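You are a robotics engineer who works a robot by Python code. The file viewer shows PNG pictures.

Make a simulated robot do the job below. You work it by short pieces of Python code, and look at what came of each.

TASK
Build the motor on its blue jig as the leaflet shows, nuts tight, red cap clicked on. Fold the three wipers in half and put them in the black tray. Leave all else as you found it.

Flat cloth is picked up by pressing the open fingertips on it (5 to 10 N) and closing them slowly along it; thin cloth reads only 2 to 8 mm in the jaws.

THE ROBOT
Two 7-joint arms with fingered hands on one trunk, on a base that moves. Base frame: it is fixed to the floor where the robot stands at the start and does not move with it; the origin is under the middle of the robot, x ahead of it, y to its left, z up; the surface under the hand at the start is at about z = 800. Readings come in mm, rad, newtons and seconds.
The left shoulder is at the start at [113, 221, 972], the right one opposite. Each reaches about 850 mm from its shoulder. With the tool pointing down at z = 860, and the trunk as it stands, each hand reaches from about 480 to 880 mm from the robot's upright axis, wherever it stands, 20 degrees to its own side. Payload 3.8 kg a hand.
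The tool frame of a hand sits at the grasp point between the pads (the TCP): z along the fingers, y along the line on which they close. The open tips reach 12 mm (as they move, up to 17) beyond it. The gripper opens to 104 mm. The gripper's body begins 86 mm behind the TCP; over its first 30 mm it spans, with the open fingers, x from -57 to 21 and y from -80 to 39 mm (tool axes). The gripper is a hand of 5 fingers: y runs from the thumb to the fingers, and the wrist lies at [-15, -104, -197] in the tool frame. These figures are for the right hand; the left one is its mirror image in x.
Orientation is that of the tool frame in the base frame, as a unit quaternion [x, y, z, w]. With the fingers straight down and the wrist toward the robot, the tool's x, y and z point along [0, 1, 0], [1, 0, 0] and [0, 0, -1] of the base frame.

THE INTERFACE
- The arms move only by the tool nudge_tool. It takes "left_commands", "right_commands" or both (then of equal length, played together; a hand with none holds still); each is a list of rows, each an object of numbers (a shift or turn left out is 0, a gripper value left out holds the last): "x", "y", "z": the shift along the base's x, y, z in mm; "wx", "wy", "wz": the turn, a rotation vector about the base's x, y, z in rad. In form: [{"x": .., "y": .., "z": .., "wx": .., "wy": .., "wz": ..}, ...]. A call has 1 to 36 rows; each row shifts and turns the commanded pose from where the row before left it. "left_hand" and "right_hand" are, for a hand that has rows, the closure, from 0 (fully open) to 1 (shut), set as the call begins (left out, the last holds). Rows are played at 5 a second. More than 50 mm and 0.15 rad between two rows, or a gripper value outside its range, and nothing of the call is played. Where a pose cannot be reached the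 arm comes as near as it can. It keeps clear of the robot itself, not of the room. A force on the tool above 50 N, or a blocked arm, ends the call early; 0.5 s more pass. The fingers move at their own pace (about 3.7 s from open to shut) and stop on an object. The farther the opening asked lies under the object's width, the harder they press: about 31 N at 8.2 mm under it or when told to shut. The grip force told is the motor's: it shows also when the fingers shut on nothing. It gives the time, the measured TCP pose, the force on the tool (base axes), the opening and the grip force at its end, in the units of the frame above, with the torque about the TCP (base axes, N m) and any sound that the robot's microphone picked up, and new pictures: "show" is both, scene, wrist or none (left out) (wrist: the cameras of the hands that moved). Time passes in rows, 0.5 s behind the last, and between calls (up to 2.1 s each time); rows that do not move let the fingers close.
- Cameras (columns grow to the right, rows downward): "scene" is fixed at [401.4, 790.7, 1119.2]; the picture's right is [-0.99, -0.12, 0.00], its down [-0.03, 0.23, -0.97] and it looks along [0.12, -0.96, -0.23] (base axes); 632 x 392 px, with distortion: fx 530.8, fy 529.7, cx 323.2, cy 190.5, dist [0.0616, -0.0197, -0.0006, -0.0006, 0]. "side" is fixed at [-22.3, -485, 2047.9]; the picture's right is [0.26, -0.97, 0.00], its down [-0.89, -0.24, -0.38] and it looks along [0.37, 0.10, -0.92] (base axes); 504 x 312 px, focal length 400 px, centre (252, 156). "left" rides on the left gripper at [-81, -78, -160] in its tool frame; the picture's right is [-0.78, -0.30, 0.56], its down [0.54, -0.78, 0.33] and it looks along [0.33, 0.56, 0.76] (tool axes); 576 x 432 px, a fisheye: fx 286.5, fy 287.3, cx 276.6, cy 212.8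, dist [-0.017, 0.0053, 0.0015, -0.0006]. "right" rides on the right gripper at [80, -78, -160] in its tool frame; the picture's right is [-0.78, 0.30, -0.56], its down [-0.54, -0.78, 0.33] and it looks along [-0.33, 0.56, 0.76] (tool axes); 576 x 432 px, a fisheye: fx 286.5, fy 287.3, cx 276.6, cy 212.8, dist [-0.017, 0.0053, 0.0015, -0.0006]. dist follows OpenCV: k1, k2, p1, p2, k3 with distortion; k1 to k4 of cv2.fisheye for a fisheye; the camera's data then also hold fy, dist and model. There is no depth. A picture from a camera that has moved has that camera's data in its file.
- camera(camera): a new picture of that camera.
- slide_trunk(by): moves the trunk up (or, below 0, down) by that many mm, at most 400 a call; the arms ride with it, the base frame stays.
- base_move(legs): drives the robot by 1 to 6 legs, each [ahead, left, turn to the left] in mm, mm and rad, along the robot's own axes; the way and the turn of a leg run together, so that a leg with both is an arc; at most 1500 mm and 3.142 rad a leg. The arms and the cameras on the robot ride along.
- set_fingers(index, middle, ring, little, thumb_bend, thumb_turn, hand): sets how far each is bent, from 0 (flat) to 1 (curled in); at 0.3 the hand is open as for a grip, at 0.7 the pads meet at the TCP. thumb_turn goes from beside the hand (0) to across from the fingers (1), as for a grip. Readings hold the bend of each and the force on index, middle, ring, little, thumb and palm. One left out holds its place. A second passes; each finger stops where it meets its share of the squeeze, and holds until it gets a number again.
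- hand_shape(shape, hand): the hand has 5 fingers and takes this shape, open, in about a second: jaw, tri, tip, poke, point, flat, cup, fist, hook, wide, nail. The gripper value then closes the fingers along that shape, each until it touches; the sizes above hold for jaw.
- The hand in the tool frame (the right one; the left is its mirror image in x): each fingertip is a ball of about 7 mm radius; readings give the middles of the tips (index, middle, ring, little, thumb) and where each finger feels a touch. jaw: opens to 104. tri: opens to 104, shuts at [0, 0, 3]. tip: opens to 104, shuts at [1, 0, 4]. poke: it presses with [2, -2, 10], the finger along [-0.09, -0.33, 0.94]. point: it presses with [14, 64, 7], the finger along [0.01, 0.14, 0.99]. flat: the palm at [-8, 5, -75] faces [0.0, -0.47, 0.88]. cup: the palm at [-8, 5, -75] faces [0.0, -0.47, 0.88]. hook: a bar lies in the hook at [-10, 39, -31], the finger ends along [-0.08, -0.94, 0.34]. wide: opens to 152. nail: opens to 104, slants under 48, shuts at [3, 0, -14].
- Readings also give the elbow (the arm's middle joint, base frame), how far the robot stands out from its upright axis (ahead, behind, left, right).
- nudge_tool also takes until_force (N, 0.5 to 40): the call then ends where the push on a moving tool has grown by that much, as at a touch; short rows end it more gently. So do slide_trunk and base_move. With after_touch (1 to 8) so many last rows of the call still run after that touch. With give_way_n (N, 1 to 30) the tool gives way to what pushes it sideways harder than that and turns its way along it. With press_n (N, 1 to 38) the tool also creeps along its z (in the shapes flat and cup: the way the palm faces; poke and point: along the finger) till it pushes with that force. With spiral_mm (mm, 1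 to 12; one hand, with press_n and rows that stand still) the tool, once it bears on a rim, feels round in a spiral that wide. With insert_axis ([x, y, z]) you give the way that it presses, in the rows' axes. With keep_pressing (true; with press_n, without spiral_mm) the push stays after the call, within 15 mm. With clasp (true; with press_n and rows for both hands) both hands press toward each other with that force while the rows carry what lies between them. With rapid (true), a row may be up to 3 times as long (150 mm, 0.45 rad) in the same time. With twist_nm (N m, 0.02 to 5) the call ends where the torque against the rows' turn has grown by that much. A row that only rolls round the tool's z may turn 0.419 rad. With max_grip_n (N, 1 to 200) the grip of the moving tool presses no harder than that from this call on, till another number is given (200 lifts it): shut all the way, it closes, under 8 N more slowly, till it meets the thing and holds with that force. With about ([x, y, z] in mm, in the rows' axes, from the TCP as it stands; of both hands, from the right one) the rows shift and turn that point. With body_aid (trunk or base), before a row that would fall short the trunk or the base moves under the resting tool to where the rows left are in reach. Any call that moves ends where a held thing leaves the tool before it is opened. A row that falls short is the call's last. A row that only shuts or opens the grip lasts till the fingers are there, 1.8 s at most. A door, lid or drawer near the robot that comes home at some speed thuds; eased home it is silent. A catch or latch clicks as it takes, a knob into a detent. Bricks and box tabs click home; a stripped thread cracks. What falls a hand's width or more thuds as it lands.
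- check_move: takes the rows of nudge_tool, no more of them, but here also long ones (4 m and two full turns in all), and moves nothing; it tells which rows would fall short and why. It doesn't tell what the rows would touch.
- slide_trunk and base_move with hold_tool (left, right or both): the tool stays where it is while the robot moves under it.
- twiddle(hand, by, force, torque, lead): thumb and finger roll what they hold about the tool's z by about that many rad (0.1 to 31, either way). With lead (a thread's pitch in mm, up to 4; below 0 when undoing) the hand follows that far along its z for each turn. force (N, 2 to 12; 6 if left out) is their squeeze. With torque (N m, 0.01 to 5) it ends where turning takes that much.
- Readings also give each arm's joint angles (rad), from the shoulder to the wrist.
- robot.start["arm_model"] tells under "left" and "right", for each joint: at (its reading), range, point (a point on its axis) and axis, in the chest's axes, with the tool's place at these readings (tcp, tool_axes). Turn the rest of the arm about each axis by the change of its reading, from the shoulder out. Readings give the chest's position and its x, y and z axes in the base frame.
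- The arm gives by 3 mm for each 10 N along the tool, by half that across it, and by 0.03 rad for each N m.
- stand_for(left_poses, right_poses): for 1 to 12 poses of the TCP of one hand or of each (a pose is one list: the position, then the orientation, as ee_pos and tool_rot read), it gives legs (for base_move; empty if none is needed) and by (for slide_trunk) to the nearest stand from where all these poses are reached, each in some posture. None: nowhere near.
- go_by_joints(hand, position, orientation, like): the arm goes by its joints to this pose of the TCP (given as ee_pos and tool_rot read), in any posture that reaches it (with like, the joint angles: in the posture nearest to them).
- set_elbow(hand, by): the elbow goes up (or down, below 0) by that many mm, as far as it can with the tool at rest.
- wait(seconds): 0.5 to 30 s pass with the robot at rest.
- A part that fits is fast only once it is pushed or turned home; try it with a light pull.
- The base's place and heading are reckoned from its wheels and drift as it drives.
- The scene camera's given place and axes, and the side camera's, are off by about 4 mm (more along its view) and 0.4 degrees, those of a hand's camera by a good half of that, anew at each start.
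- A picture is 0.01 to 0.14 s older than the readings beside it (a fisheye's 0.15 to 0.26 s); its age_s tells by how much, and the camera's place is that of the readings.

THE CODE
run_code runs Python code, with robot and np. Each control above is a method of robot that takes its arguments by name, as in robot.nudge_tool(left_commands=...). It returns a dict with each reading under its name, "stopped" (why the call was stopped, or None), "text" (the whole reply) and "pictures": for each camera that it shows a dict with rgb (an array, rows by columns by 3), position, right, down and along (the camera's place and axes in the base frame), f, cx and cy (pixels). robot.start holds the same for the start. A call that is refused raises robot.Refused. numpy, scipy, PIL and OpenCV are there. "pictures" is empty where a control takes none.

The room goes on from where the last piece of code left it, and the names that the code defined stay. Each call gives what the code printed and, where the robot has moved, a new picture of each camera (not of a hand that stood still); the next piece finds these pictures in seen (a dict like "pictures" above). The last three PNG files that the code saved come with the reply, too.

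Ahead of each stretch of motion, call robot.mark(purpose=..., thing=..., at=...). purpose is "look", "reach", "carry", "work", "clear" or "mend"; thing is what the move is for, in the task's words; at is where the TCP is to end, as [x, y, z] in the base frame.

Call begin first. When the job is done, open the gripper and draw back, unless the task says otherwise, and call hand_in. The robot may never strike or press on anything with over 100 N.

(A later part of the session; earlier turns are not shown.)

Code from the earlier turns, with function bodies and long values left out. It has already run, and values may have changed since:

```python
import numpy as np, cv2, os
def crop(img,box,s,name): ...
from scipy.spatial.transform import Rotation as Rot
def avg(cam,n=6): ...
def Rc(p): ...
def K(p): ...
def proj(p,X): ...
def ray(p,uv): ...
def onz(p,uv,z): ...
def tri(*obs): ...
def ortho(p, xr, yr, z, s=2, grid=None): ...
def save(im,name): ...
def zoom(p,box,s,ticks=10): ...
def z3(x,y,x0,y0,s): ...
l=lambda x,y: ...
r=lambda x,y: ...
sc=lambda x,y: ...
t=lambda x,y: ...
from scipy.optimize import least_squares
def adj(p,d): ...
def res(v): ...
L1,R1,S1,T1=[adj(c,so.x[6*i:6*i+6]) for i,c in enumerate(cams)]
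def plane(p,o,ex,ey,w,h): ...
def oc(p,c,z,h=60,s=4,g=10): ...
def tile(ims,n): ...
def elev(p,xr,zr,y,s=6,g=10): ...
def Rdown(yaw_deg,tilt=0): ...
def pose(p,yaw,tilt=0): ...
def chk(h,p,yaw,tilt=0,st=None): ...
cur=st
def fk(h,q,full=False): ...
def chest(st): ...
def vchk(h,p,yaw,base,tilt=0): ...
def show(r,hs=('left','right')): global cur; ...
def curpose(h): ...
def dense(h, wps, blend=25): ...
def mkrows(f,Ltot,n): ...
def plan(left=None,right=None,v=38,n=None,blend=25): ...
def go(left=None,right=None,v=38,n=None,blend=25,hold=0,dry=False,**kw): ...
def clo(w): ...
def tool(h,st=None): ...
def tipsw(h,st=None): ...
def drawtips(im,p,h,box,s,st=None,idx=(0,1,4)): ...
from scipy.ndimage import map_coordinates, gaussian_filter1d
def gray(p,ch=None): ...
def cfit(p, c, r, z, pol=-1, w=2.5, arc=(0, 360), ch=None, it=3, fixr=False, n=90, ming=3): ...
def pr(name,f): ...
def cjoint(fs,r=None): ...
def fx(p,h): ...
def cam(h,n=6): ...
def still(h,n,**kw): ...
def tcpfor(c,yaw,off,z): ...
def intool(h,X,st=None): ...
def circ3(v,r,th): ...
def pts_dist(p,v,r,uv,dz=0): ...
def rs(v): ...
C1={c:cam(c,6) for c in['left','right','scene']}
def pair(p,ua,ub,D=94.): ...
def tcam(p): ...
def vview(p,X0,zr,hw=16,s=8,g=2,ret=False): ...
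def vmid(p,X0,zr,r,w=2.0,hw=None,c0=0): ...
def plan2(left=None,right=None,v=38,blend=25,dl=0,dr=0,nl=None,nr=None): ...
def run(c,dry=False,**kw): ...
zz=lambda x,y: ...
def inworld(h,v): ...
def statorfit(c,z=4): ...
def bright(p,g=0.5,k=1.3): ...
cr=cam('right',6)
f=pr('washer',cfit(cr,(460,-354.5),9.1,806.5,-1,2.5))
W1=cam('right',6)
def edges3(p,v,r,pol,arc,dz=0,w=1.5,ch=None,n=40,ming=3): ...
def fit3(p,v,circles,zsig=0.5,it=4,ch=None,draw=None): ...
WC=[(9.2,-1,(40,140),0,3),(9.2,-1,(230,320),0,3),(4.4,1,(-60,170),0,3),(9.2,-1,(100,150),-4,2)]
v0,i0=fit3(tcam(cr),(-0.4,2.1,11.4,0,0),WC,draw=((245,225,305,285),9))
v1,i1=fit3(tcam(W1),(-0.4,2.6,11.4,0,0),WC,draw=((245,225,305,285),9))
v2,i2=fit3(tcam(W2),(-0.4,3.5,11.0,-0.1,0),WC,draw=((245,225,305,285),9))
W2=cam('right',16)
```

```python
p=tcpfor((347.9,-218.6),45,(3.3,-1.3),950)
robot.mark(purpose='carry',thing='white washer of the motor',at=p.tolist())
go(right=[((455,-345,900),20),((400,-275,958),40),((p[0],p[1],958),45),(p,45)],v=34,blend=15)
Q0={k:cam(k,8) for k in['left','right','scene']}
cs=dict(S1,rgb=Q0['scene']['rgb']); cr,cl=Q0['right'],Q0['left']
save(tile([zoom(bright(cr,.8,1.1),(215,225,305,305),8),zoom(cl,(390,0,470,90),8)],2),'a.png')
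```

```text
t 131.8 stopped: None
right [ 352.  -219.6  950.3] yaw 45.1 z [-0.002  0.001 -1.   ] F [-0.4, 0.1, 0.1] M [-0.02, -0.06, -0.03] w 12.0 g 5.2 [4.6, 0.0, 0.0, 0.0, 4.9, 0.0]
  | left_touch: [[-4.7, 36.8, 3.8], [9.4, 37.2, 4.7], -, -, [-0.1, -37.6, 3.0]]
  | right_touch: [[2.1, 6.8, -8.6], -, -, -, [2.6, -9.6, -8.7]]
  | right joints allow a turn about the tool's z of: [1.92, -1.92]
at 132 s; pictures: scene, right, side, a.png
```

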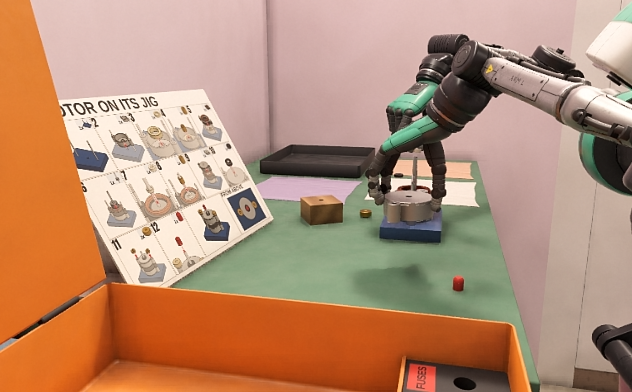

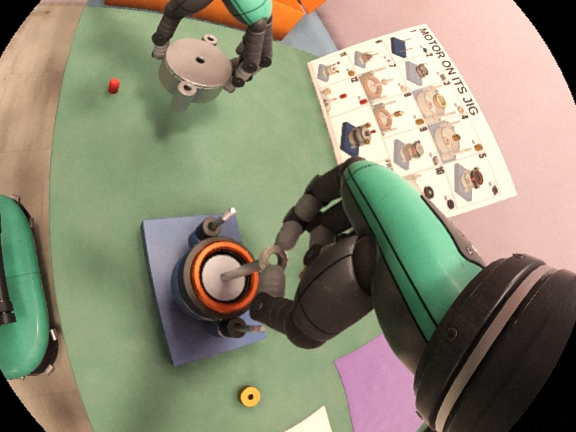

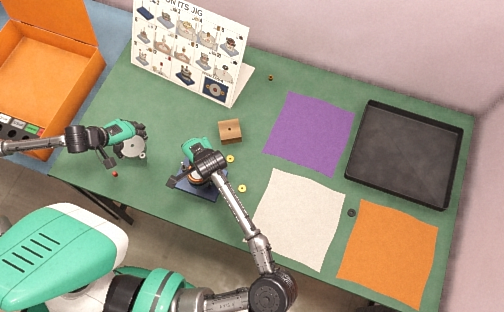

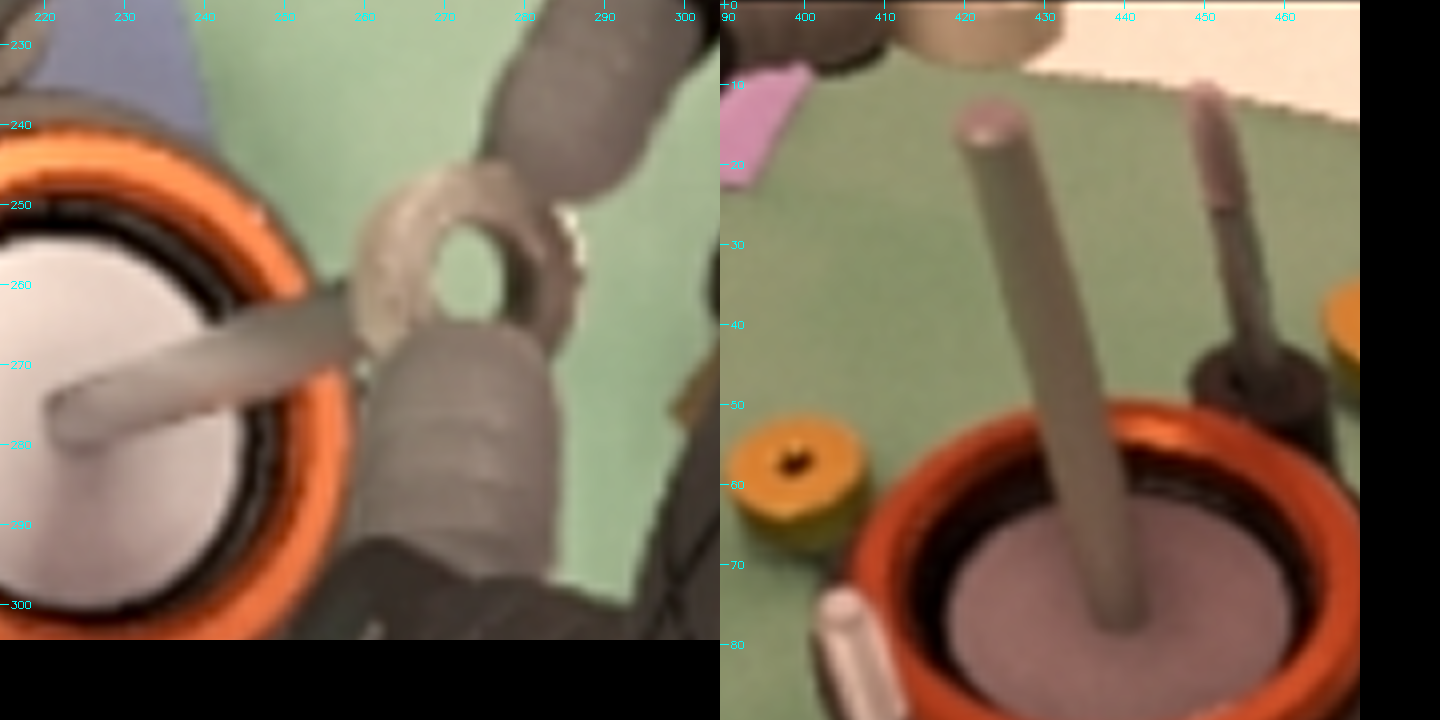

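```python
ims=[vview(bright(cr,.8,1.1),(347.9,-218.6),(915,985),16,12),vview(cl,(346,-213),(905,975),16,12),vview(bright(cs,.7,1.1),(348.4,-211.5),(915,985),16,12)]
save(tile(ims,3),'a.png')
print(vmid(cr,(347.9,-218.6),(920,935),4),vmid(cl,(346,-213),(920,935),4))
```

```text
(np.float64(-0.28), np.float64(4.3), array([ 0.02, -1.  ])) (np.float64(0.95), np.float64(3.81), array([-0.89, -0.46]))
at 132 s; pictures: a.png
```

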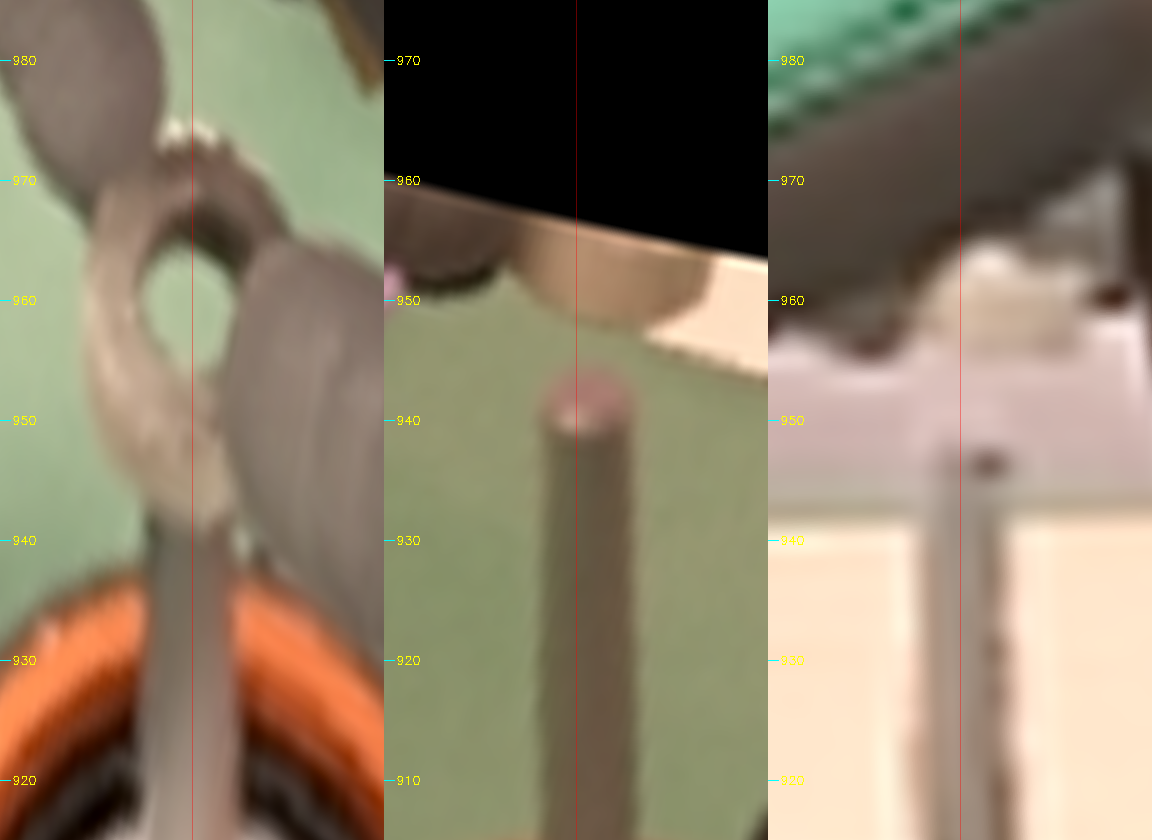

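```python
rows=[dict(x=1.0,y=0.2,z=-3),dict(x=1.0,y=0.2,z=-3),dict(z=-2.5),dict(z=-2.5),dict(z=-2.5),dict(z=-3),dict(z=-4),dict(z=-4)]
show(robot.nudge_tool(right_commands=rows,until_force=2.5),['right'])
Q1={k:cam(k,8) for k in['left','right']}
save(tile([zoom(bright(Q1['right'],.8,1.1),(225,220,315,300),8),zoom(Q1['left'],(390,0,470,90),8)],2),'a.png')
```

```text
t 133.9 stopped: None
right [ 353.7 -218.7  925.8] yaw 45.0 z [-0.003 -0.001 -1.   ] F [-0.5, 0.1, 0.7] M [-0.03, -0.06, -0.03] w 12.1 g 5.2 [4.2, 0.1, 0.0, 0.0, 5.1, 0.0]
  | left_touch: [[-5.2, 36.3, 4.2], [9.9, 36.3, 3.7], -, -, [0.6, -37.3, 3.2]]
  | right_touch: [[2.2, 6.8, -9.4], -, -, -, [2.9, -10.8, -10.6]]
  | right joints allow a turn about the tool's z of: [2.094, -1.92]
at 134 s; pictures: scene, right, side, a.png
```

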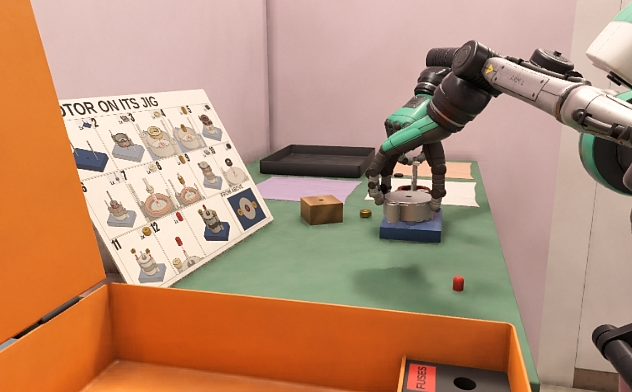

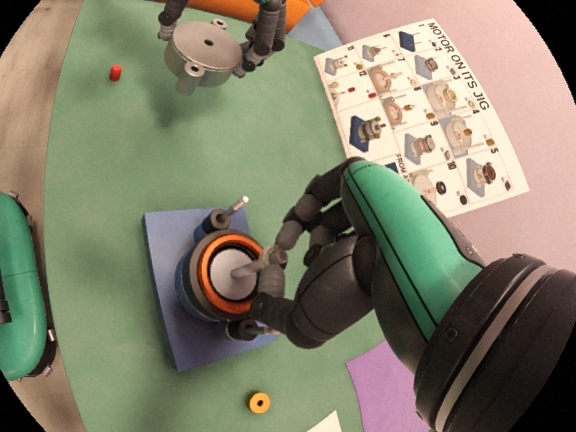

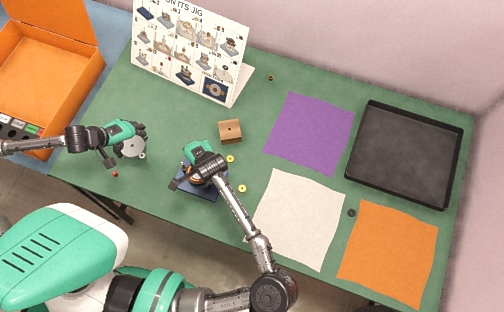

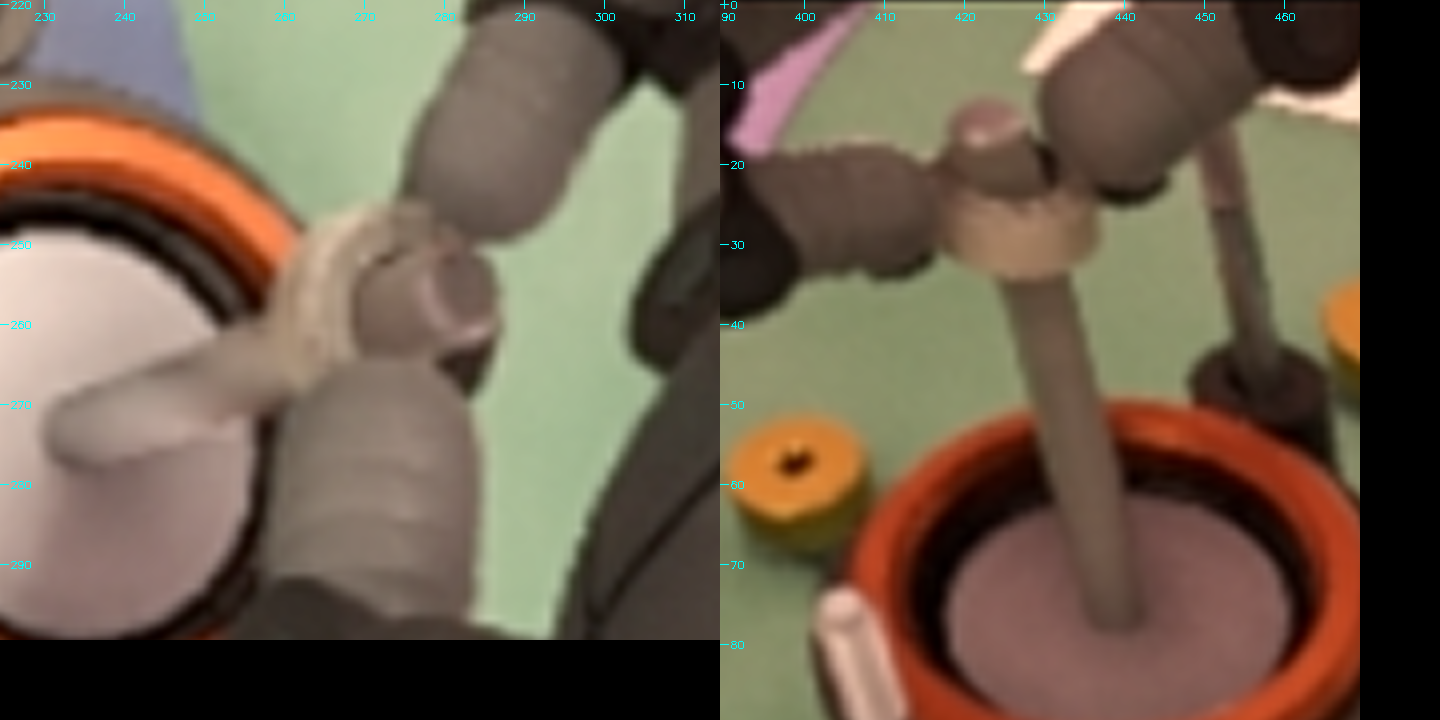

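```python
robot.mark(purpose='clear',thing='white washer of the motor',at=[353.7,-218.7,922])
show(robot.nudge_tool(right_commands=[dict(z=-2),dict(z=-2),dict(z=0),dict(z=0)],right_hand=clo(27)),['right'])
Q1={k:cam(k,8) for k in['left','right']}
save(tile([zoom(bright(Q1['right'],.8,1.1),(215,220,315,300),7),zoom(Q1['left'],(390,0,470,100),7)],2),'a.png')
```

```text
t 135.2 stopped: None
right [ 354.3 -218.9  921.7] yaw 45.0 z [-0.003 -0.001 -1.   ] F [0.0, 0.0, 0.1] M [-0.01, -0.01, 0.0] w 26.6 g 0.0 [0.0, 0.0, 0.0, 0.0, 0.0, 0.1]
  | left_mean force: [-0.16, 0.37, -0.67]
  | left_touch: [[-6.8, 36.5, 3.9], [9.5, 36.9, 3.7], -, -, [0.0, -36.4, 2.5]]
  | right_mean force: [-0.23, -0.06, 0.11]
  | right joints allow a turn about the tool's z of: [2.094, -1.92]
at 135 s; pictures: scene, right, side, a.png
```

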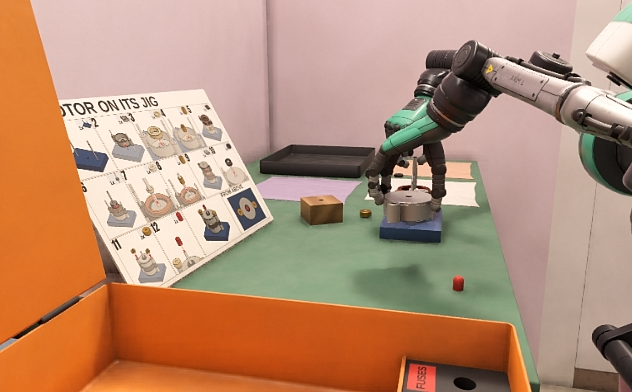

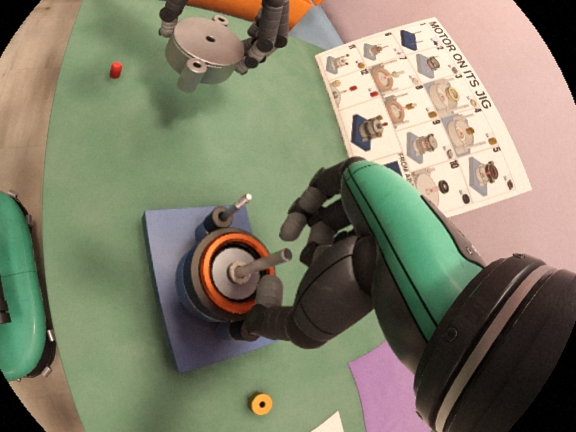

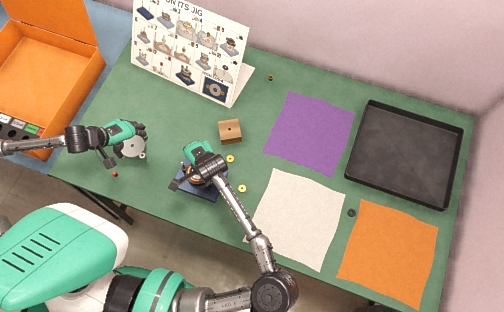

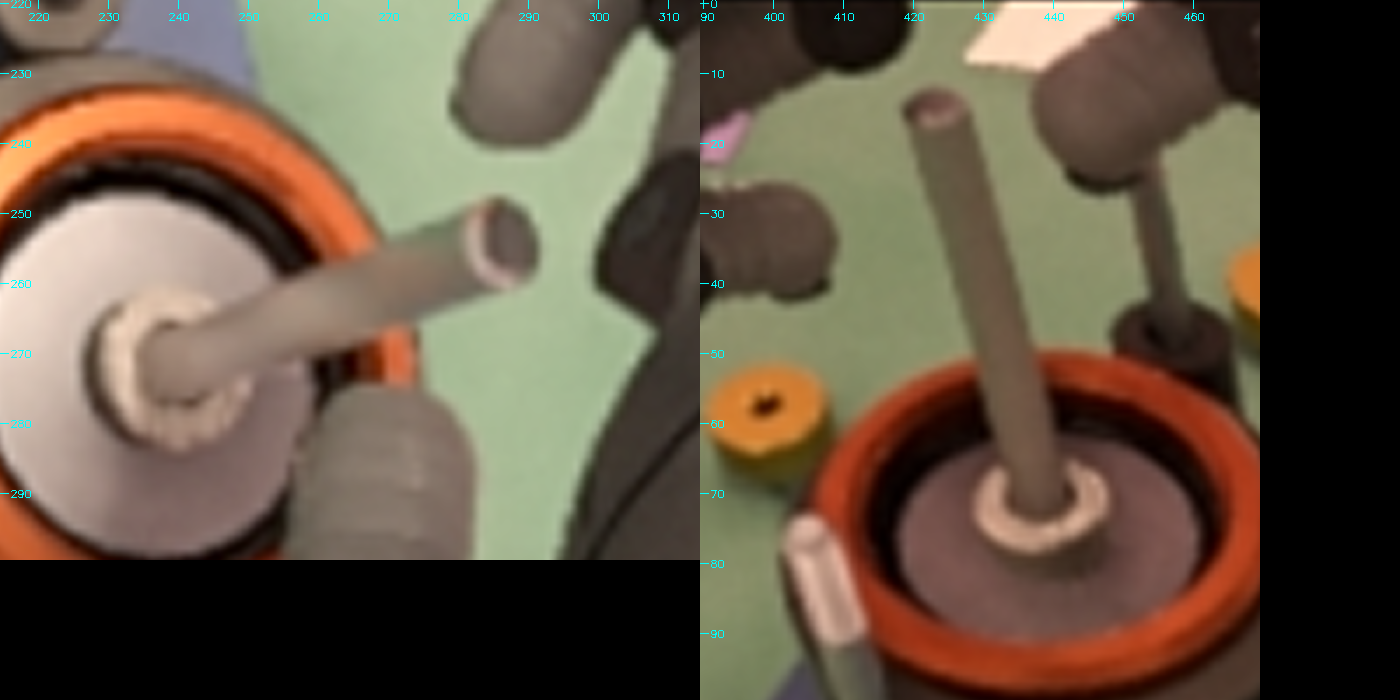

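```python
print(cur['robot x, y, heading'])
Xb=tri((C1['right'],(331.5,119.5)),(W2,(359,89.5))); print(Xb)
def vchk2(h,p,yaw,d):
    return chk(h,np.array(p)-[d[0],d[1],0],yaw).split('\n')[0][:200]
for d in[(150,0),(168,0),(168,-40),(185,0)]:
    for y in(15,25): print(d,y,vchk2('right',(785,-346,812),y,d))
```

```text
[-168.5, -51.4, -0.003]
(array([ 776.1, -348.6,  824.9]), [[-0.0, -0.1], [-0.0, 0.1]])
(150, 0) 15 right hand would fall short: row 1 (row 1: joint 1, 2 at its end (1 is at the shoulder); short by 9.0 mm and 0.017 rad; another posture of the arm reaches the last pose; with body_aid the robot looks 
(150, 0) 25 right hand would fall short: row 1 (row 1: joint 2 at its end (1 is at the shoulder); short by 20.0 mm and 0.017 rad; another posture of the arm reaches the last pose; with body_aid the robot looks fo
(168, 0) 15 every row is in reach
(168, 0) 25 every row is in reach
(168, -40) 15 every row is in reach
(168, -40) 25 every row is in reach
(185, 0) 15 every row is in reach
(185, 0) 25 every row is in reach
at 135 s; pictures: scene, side
```

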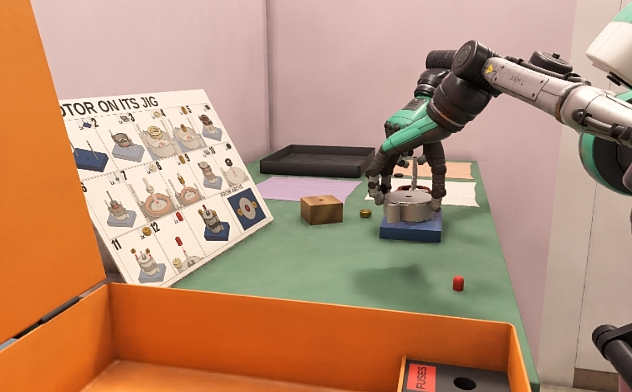

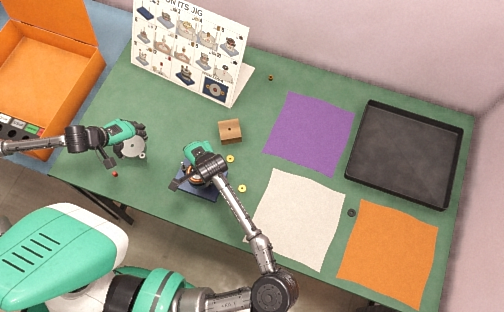

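```python
robot.mark(purpose='reach',thing='second bush of the motor',at=[780,-348,865])
p0,_=tool('right')
go(right=[((p0[0],p0[1],975),None),((480,-295,955),30),((612,-328,868),20)],v=38)
show(robot.hand_shape(shape='tip',hand='right'),['right'])
show(robot.base_move(legs=[[168,-20,0]])); print(cur['robot x, y, heading'])
cr=cam('right',8)
save(zoom(cr,(220,220,320,320),7),'a.png')
```

```text
t 138.7 stopped: None
right [ 611.4 -328.   867.5] yaw 20.0 z [-0.004  0.001 -1.   ] F [-0.2, 0.1, -0.1] M [-0.01, -0.04, -0.01] w 26.6 g 0.0 [0.0, 0.0, 0.0, 0.1, 0.0, 0.0]
  | left_touch: [[-5.5, 36.8, 4.1], [10.2, 37.1, 4.6], -, -, [-0.5, -37.8, 2.6]]
  | right joints allow a turn about the tool's z of: [0.524, 0.0]
t 139.6 stopped: None
right [ 611.4 -328.   867.7] yaw 20.0 z [-0.003  0.002 -1.   ] F [-0.3, 0.1, 0.1] M [-0.02, -0.04, -0.01] w 92.3 g 0.1 [0.1, 0.0, 0.1, 0.0, 0.0, 0.1]
  | left_touch: [[-6.2, 36.7, 3.6], [9.7, 37.6, 4.4], -, -, [-0.2, -36.7, 3.2]]
t 142.2 stopped: None
left [530.3 -21.3 915. ] yaw -29.3 z [ 0.002 -0.003 -1.   ] F [-0.2, 0.3, -0.7] M [-0.04, -0.02, 0.0] w 68.5 g 12.7 [7.2, 4.3, 0.0, 0.0, 11.5, 0.0]
right [ 780.  -350.2  867.1] yaw 19.7 z [-0.003  0.002 -1.   ] F [-0.4, 0.1, 0.0] M [-0.02, -0.06, -0.03] w 98.4 g 0.0 [0.0, 0.0, 0.0, 0.1, 0.0, 0.0]
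  | left_touch: [[-6.1, 36.9, 3.7], [9.5, 37.0, 4.1], -, -, [-0.1, -36.6, 2.9]]
[-1.4, -71.3, -0.003]
at 142 s; pictures: scene, right, left, side, a.png
```

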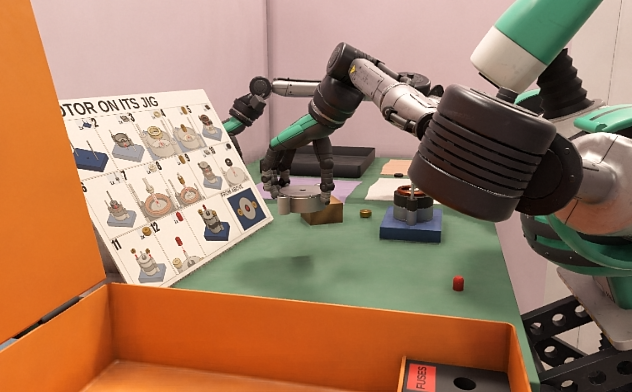

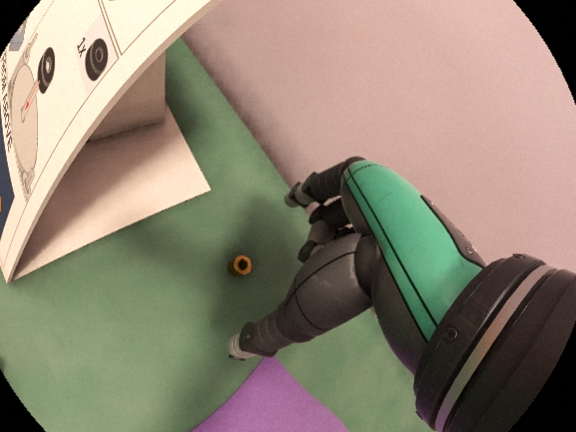

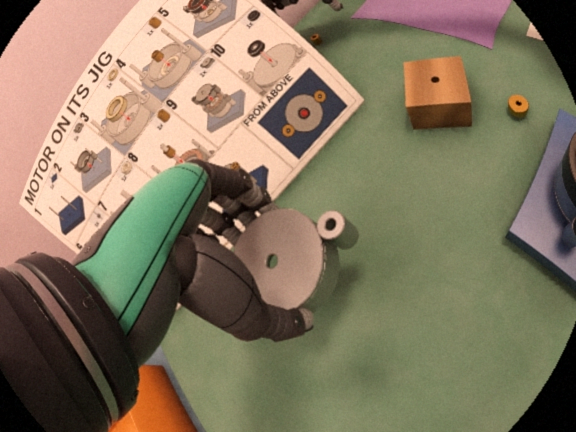

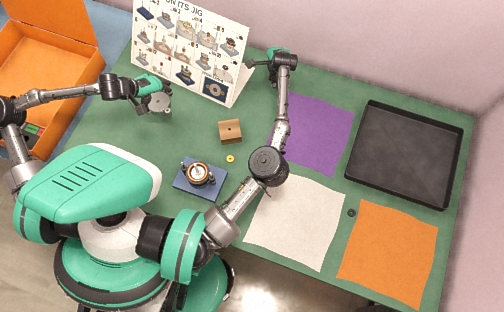

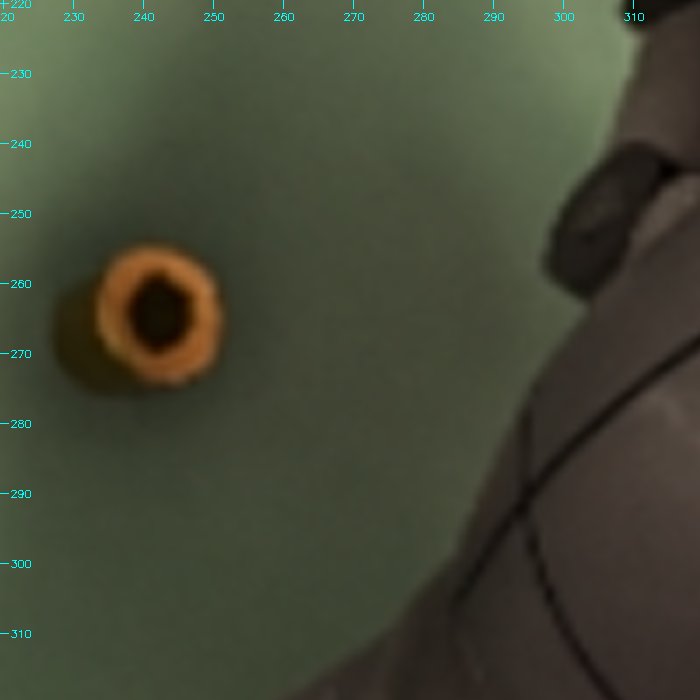

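```python
print('table back edge',onz(cr,(182,40),804).round(),onz(cr,(275,175),804).round())
fb1=pr('bush',cfit(cr,onz(cr,(242.4,264.2),819),4.35,819,1,2,ch=(1,0,0)))
p=tcpfor(fb1['c'],20,(0.7,-0.6),828)
go(right=[((p[0]-3,p[1],850),20),(p,20)],n=13,right_hand=clo(28)); print(cur['right_fingertips'])
cr=cam('right',8); fb2=pr('bush',cfit(cr,fb1['c'],4.35,819,1,2,ch=(1,0,0))); print(cjoint([fb1,fb2]))
```

```text
table back edge [ 924. -100.  804.] [ 895. -309.  804.]
bush (array([ 787.97, -346.66,  819.  ]), 'r 4.38 rms 0.21 n 82')
t 146.7 stopped: None
right [ 788.5 -347.1  827.9] yaw 19.7 z [-0.003  0.002 -1.   ] F [-0.1, -0.1, -0.2] M [0.02, -0.04, 0.0] w 31.3 g 0.0 [0.0, 0.1, 0.0, 0.0, 0.0, 0.0]
  | left_touch: [[-6.0, 36.1, 4.1], [10.0, 36.9, 3.5], -, -, [0.4, -37.7, 3.3]]
  | right joints allow a turn about the tool's z of: [0.524, 0.0]
[[0.8, 21.3, 2.5], [-8.9, -4.1, -46.9], [-24.5, -7.1, -54.7], [-36.9, -8.6, -61.0], [-0.1, -20.4, 3.9]]
bush (array([ 786.01, -346.15,  819.  ]), 'r 4.47 rms 0.19 n 66')
(array([ 797.71, -351.18,  799.71,    4.87]), np.float64(0.47))
at 147 s; pictures: scene, right, side
```

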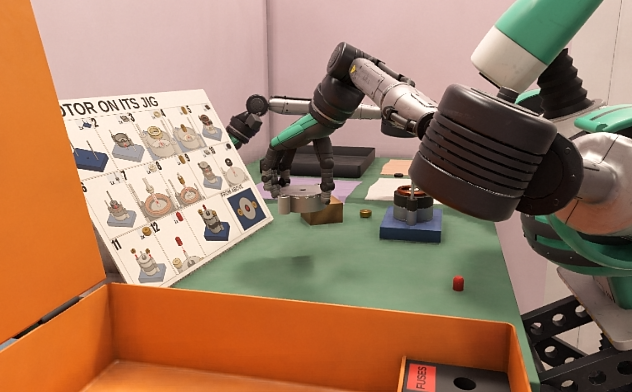

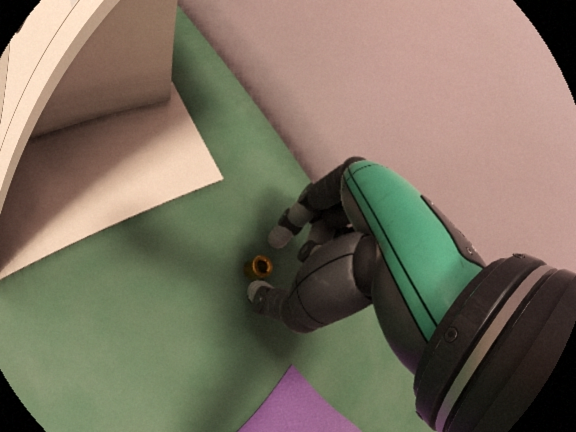

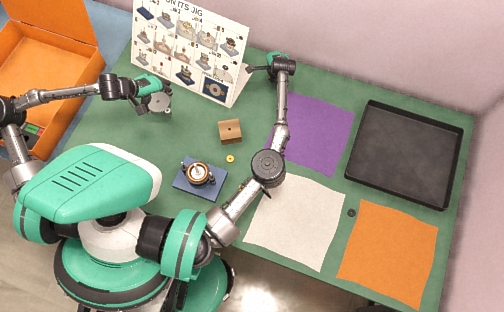

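```python
pr('out',cfit(cr,fb2['c'],7.8,819,-1,1.5,ch=(1,0,-1)))
p=tcpfor(fb2['c'],20,(0.6,-0.3),817.8)
go(right=[(p,20)],n=3,until_force=2)
B3=cam('right',8); f=pr('bush',cfit(B3,fb2['c'],4.35,819,1,2,ch=(1,0,0))); pr('out',cfit(B3,fb2['c'],7.8,819,-1,1.5,ch=(1,0,-1))); print(intool('right',f['c']))
save(zoom(bright(B3,.8,1.1),(230,220,320,310),8),'a.png')
```

```text
out (array([ 786.  , -346.11,  819.  ]), 'r 7.90 rms 0.11 n 90')
t 147.8 stopped: None
right [ 786.6 -346.3  817.8] yaw 20.2 z [ 0.006  0.001 -1.   ] F [-0.4, -0.3, -0.4] M [0.06, -0.07, 0.0] w 31.3 g 0.1 [0.1, 0.1, 0.0, 0.0, 0.1, 0.1]
  | left_touch: [[-5.3, 37.0, 4.2], [9.8, 37.5, 3.8], -, -, [-0.3, -37.0, 3.3]]
  | right joints allow a turn about the tool's z of: [0.524, 0.0]
bush (array([ 786.51, -345.88,  819.  ]), 'r 4.26 rms 0.16 n 77')
out (array([ 786.18, -345.72,  819.  ]), 'r 8.11 rms 0.18 n 88')
[ 0.42  0.07 -1.2 ]
at 148 s; pictures: scene, right, side, a.png
```

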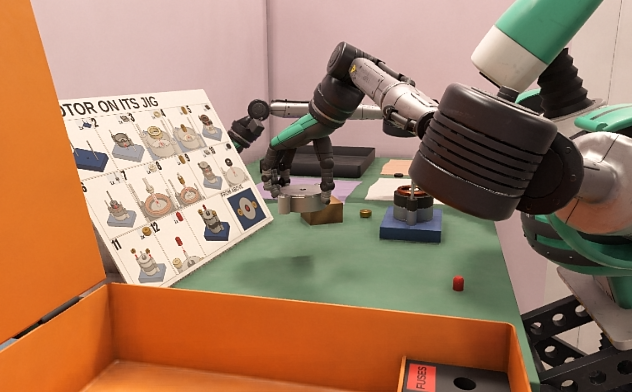

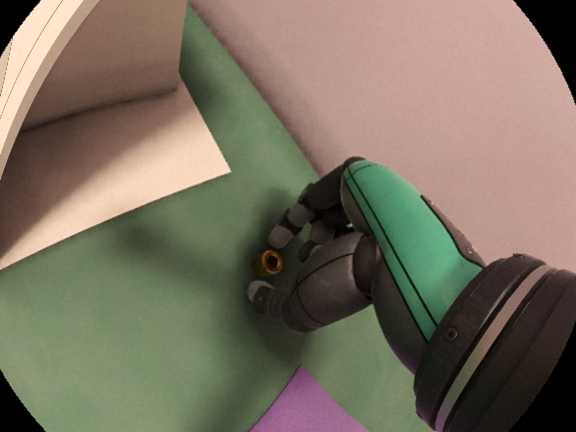

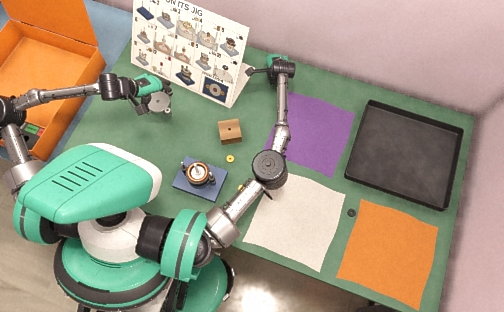

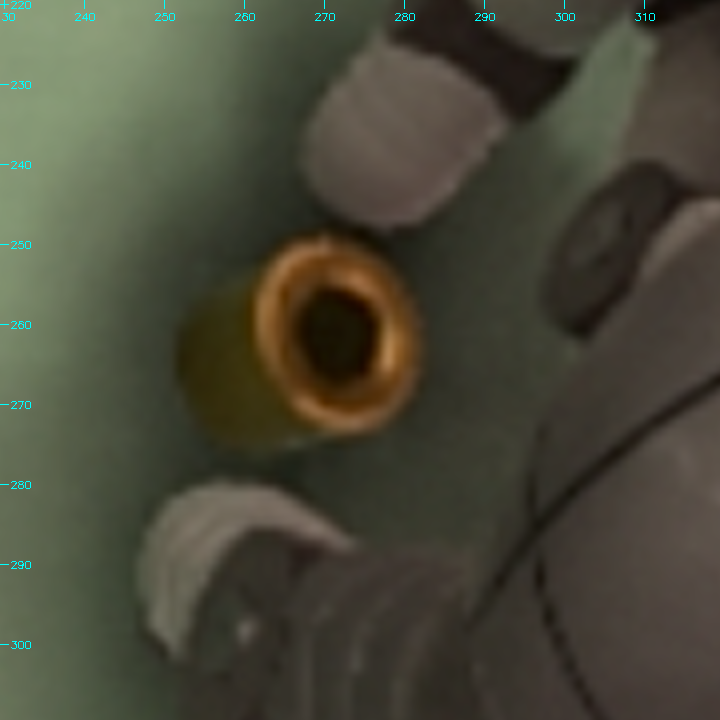

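```python
still('right',4,right_hand=1,max_grip_n=6); print(cur['right_fingertips'])
B4=cam('right',6); f=pr('bush',cfit(tcam(B4),(0,0.5),4.3,1.2,1,2,ch=(1,0,0)))
robot.mark(purpose='carry',thing='second bush of the motor',at=[348,-219,970])
p0,_=tool('right')
go(right=[((p0[0]-2,p0[1],850),None),((690,-345,900),22),((520,-225,975),45)],v=38)
show(robot.base_move(legs=[[-168,0,0]])); print(cur['robot x, y, heading'])
Q0={k:cam(k,8) for k in['left','right','scene']}
cs=dict(S1,rgb=Q0['scene']['rgb']); cr,cl=Q0['right'],Q0['left']
f=pr('bush',cfit(tcam(cr),(0,0.5),4.3,1.2,1,2,ch=(1,0,0)))
save(tile([zoom(bright(cr,.8,1.1),(195,225,305,315),7),zoom(cl,(380,0,490,110),6)],2),'a.png')
```

```text
t 149.9 stopped: None
right [ 786.7 -346.3  817.7] yaw 20.2 z [ 0.002  0.003 -1.   ] F [-0.2, 0.0, 0.0] M [0.01, -0.04, -0.01] w 9.8 g 5.9 [5.9, 0.1, 0.0, 0.0, 5.9, 0.0]
  | left_mean force: [-0.25, 0.44, -0.7]
  | left_touch: [[-4.8, 37.1, 3.9], [9.8, 36.6, 4.1], -, -, [1.1, -37.4, 2.8]]
  | right_mean force: [-0.17, -0.02, 0.01]
  | right_touch: [[0.7, 7.4, 4.4], -, -, -, [0.0, -7.0, 3.2]]
  | right joints allow a turn about the tool's z of: [0.524, 0.0]
[[1.7, 11.9, 4.0], [-8.6, -2.8, -56.4], [-25.3, -7.6, -63.2], [-38.0, -6.1, -68.6], [0.1, -13.4, 2.4]]
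bush (array([-1.98,  0.45,  1.2 ]), 'r 5.11 rms 0.21 n 55')
t 153.2 stopped: None
right [ 520.  -225.9  975.4] yaw 45.0 z [ 0.003 -0.008 -1.   ] F [-0.1, 0.5, -0.3] M [-0.06, -0.02, -0.03] w 9.8 g 6.5 [5.8, 0.0, 0.0, 0.0, 5.7, 0.0]
  | left_touch: [[-5.3, 37.2, 3.8], [9.9, 37.0, 3.8], -, -, [1.4, -36.6, 3.2]]
  | right_touch: [[0.5, 8.1, 4.1], -, -, -, [0.3, -8.0, 3.4]]
  | right joints allow a turn about the tool's z of: [1.745, -1.745]
t 155.0 stopped: None
left [359.1 -18.1 916.8] yaw -29.1 z [ 0.006 -0.003 -1.   ] F [-0.6, 0.0, -0.7] M [0.01, -0.07, 0.04] w 68.6 g 12.7 [7.1, 5.3, 0.1, 0.1, 12.2, 0.0]
right [ 350.  -222.7  976.8] yaw 45.3 z [ 0.005 -0.009 -1.   ] F [-0.4, 0.0, -0.2] M [0.01, -0.06, -0.02] w 9.6 g 6.1 [5.7, 0.0, 0.0, 0.0, 5.7, 0.0]
  | left_touch: [[-5.3, 36.7, 3.9], [10.8, 37.1, 3.4], -, -, [1.4, -37.0, 3.8]]
  | right_touch: [[0.3, 7.2, 4.6], -, -, -, [1.2, -7.5, 3.1]]
[-172.0, -75.0, -0.001]
bush (array([-1.46,  0.17,  1.2 ]), 'r 4.30 rms 0.22 n 55')
at 155 s; pictures: scene, right, left, side, a.png
```

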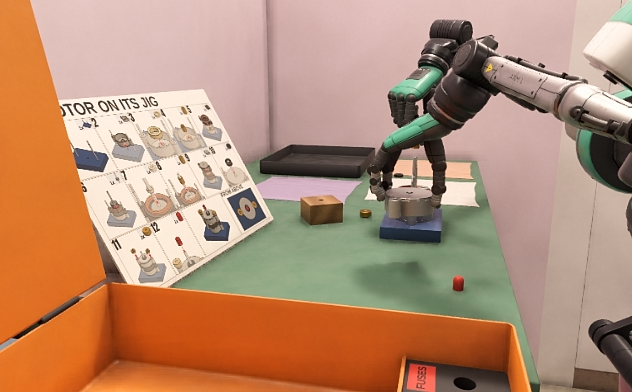

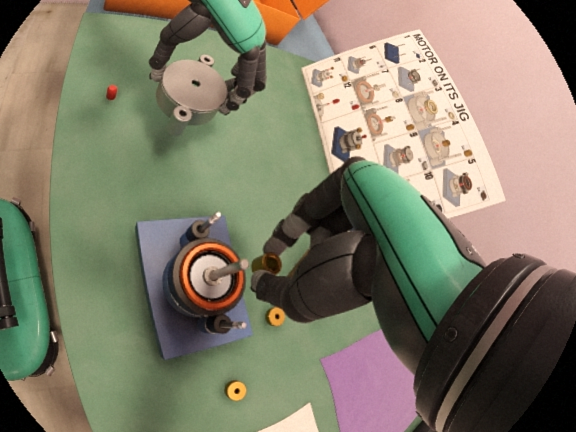

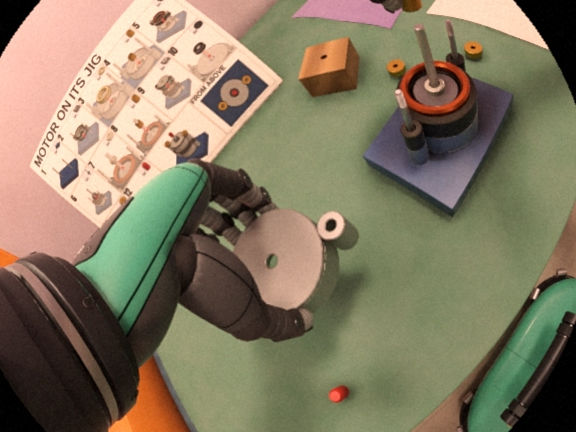

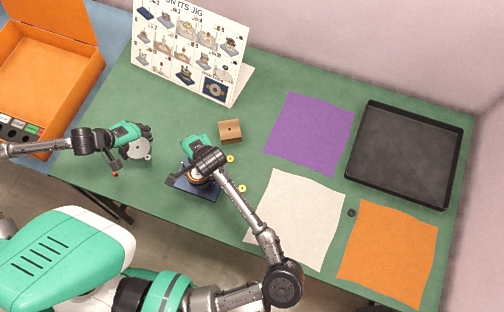

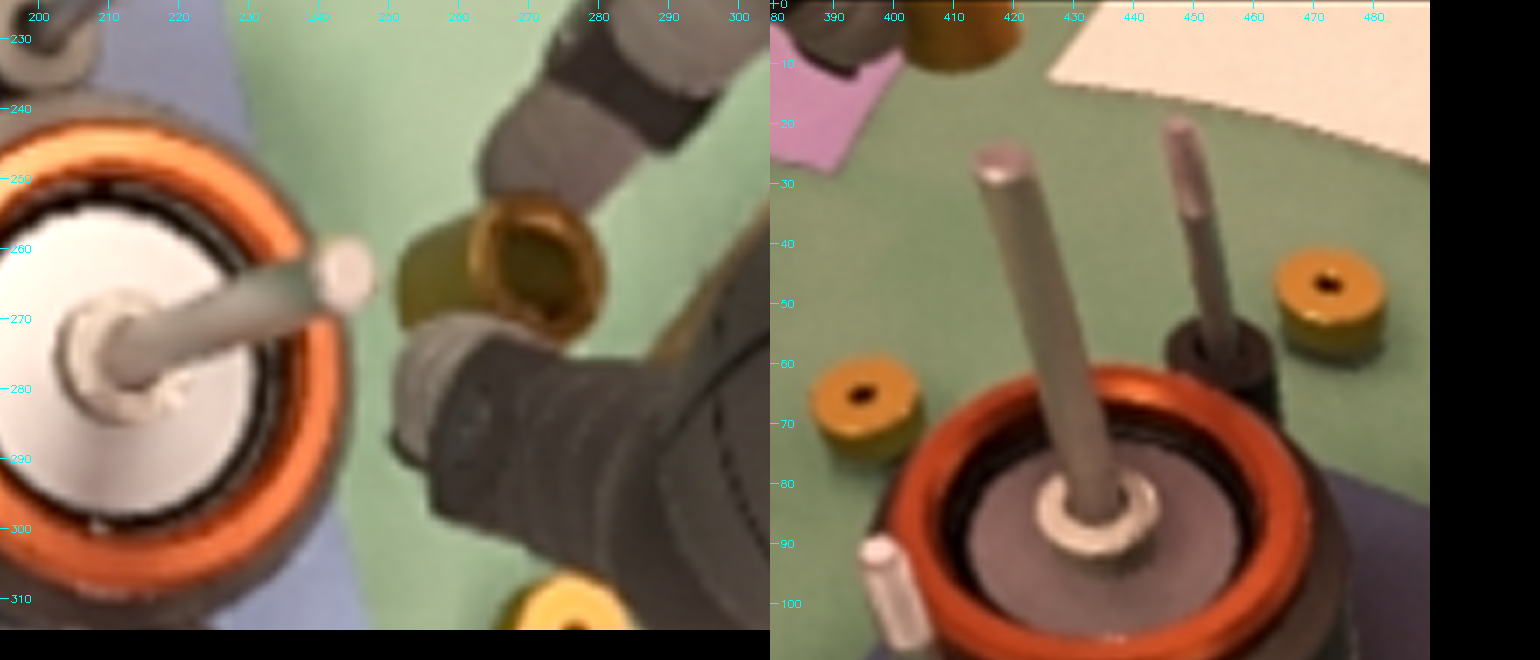

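```python
st_=onz(cr,(243.7,263.6),947.5); print(st_)
f=pr('rotor top',cfit(cr,st_,21,878,-1,3,arc=(30,330)))
ims=[vview(bright(cr,.8,1.1),st_,(925,995),16,12),vview(bright(cl,.8,1.1),(346,-212),(915,985),16,12),oc(bright(tcam(cr),.7,1.2),(-2,2),1,16,12,2)]
save(tile(ims,3),'a.png')
BC=[(7.9,-1,(-100,100),0,3),(4.3,1,(0,360),0,2)]
save(tile([zoom(bright(B3,.7,1.2),(245,240,295,290),12),zoom(bright(B4,.7,1.2),(245,240,295,290),12),zoom(bright(cr,.7,1.2),(245,240,295,290),12)],3),'b.png')
```

```text
[ 346.26613094 -217.49745565  947.5       ]
rotor top (array([ 347.12, -217.45,  878.  ]), 'r 21.22 rms 0.14 n 90')
at 155 s; pictures: a.png, b.png
```

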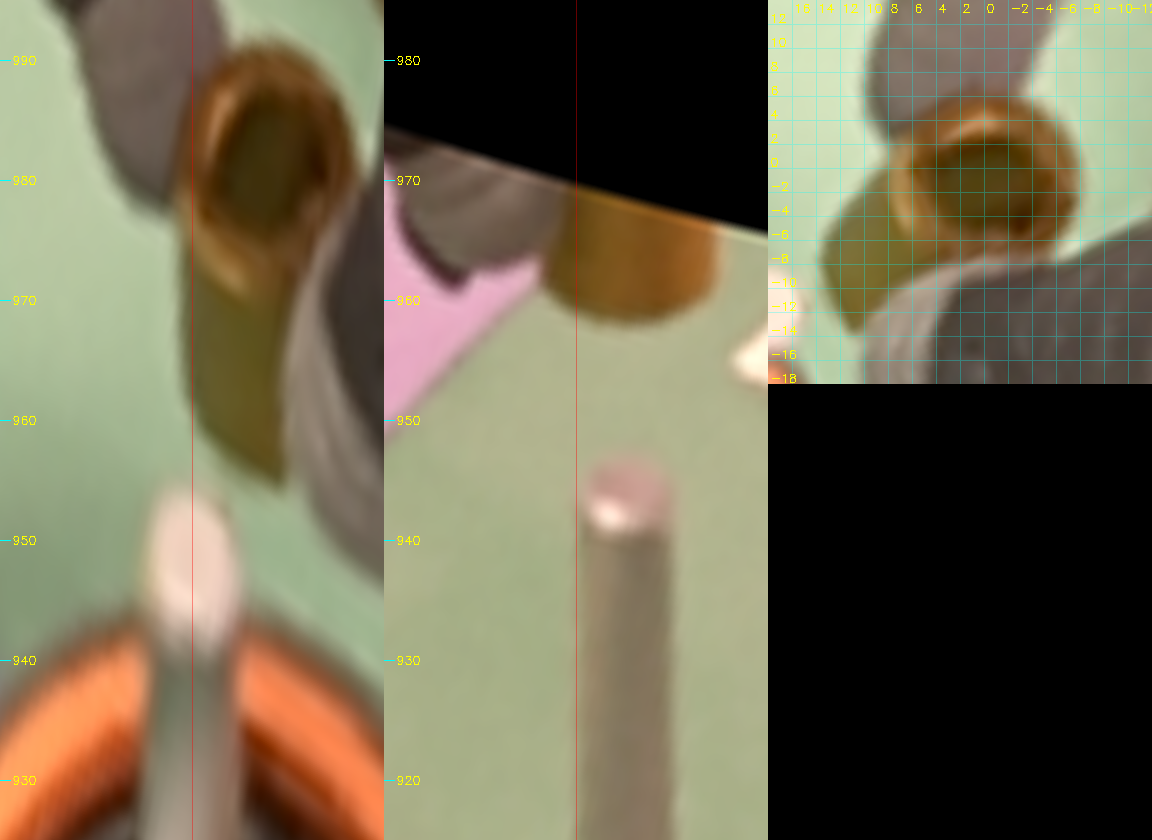

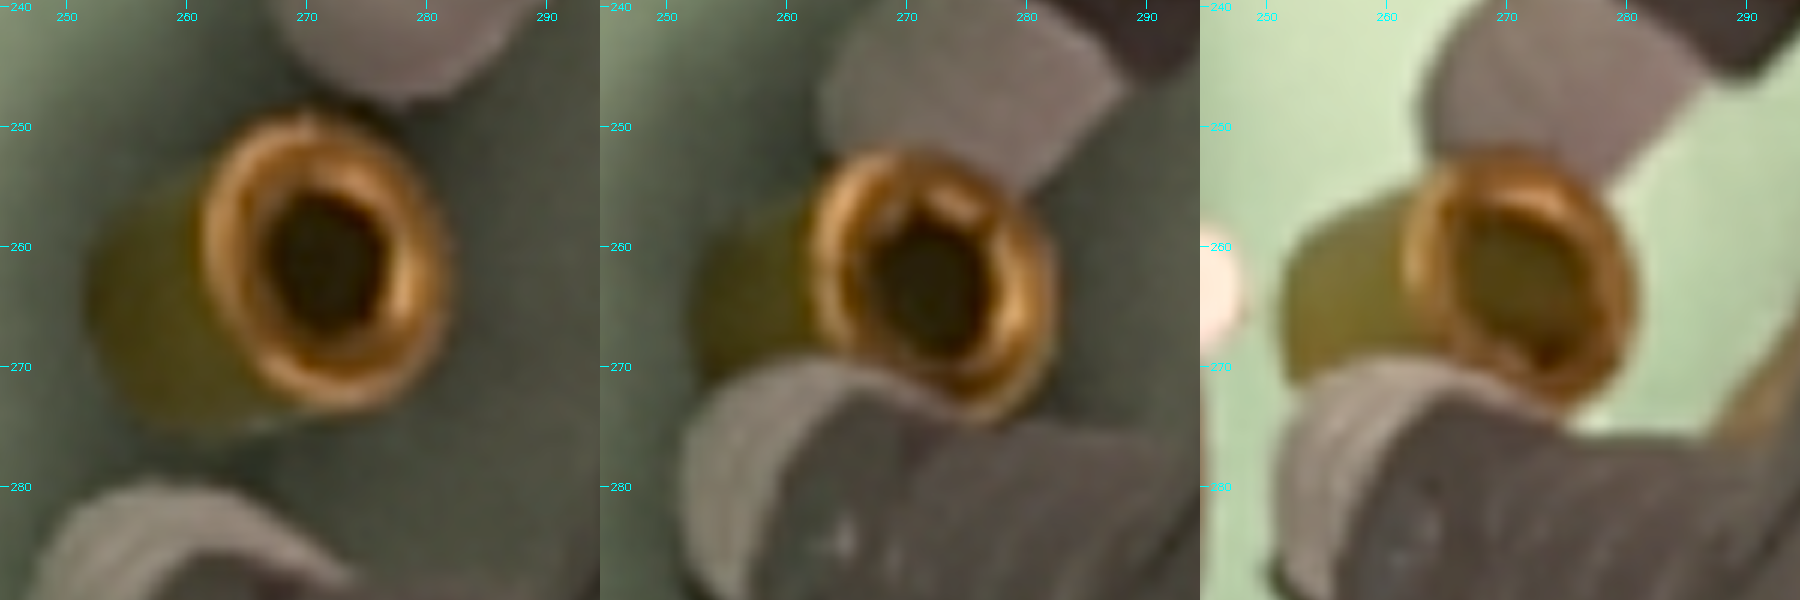

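```python
robot.mark(purpose='carry',thing='second bush of the motor',at=[347.3,-216.6,935])
rows=[dict(x=-0.9,y=2.0,z=-2),dict(x=-0.9,y=2.1,z=-3),dict(x=-0.9,y=2.0,z=-3),dict(z=-3),dict(z=-2.5),dict(z=-2.5),dict(z=-3),dict(z=-4)]+[dict(z=-5)]*3+[dict(z=-3)]
show(robot.nudge_tool(right_commands=rows,until_force=2.5),['right'])
Q1={k:cam(k,8) for k in['left','right']}
save(tile([zoom(bright(Q1['right'],.8,1.1),(215,220,315,300),7),zoom(Q1['left'],(380,0,470,110),6)],2),'a.png')
```

```text
t 157.9 stopped: None
right [ 349.4 -216.8  935.2] yaw 45.3 z [ 0.003 -0.008 -1.   ] F [-0.1, -0.1, 0.0] M [0.01, -0.02, -0.01] w 9.6 g 5.6 [5.7, 0.1, 0.1, 0.0, 5.6, 0.0]
  | left_touch: [[-5.1, 37.0, 3.6], [10.6, 37.4, 3.2], -, -, [-0.1, -36.8, 2.7]]
  | right_touch: [[1.1, 7.3, 3.4], -, -, -, [1.1, -8.0, 2.8]]
  | right joints allow a turn about the tool's z of: [1.92, -1.92]
at 158 s; pictures: scene, right, side, a.png
```

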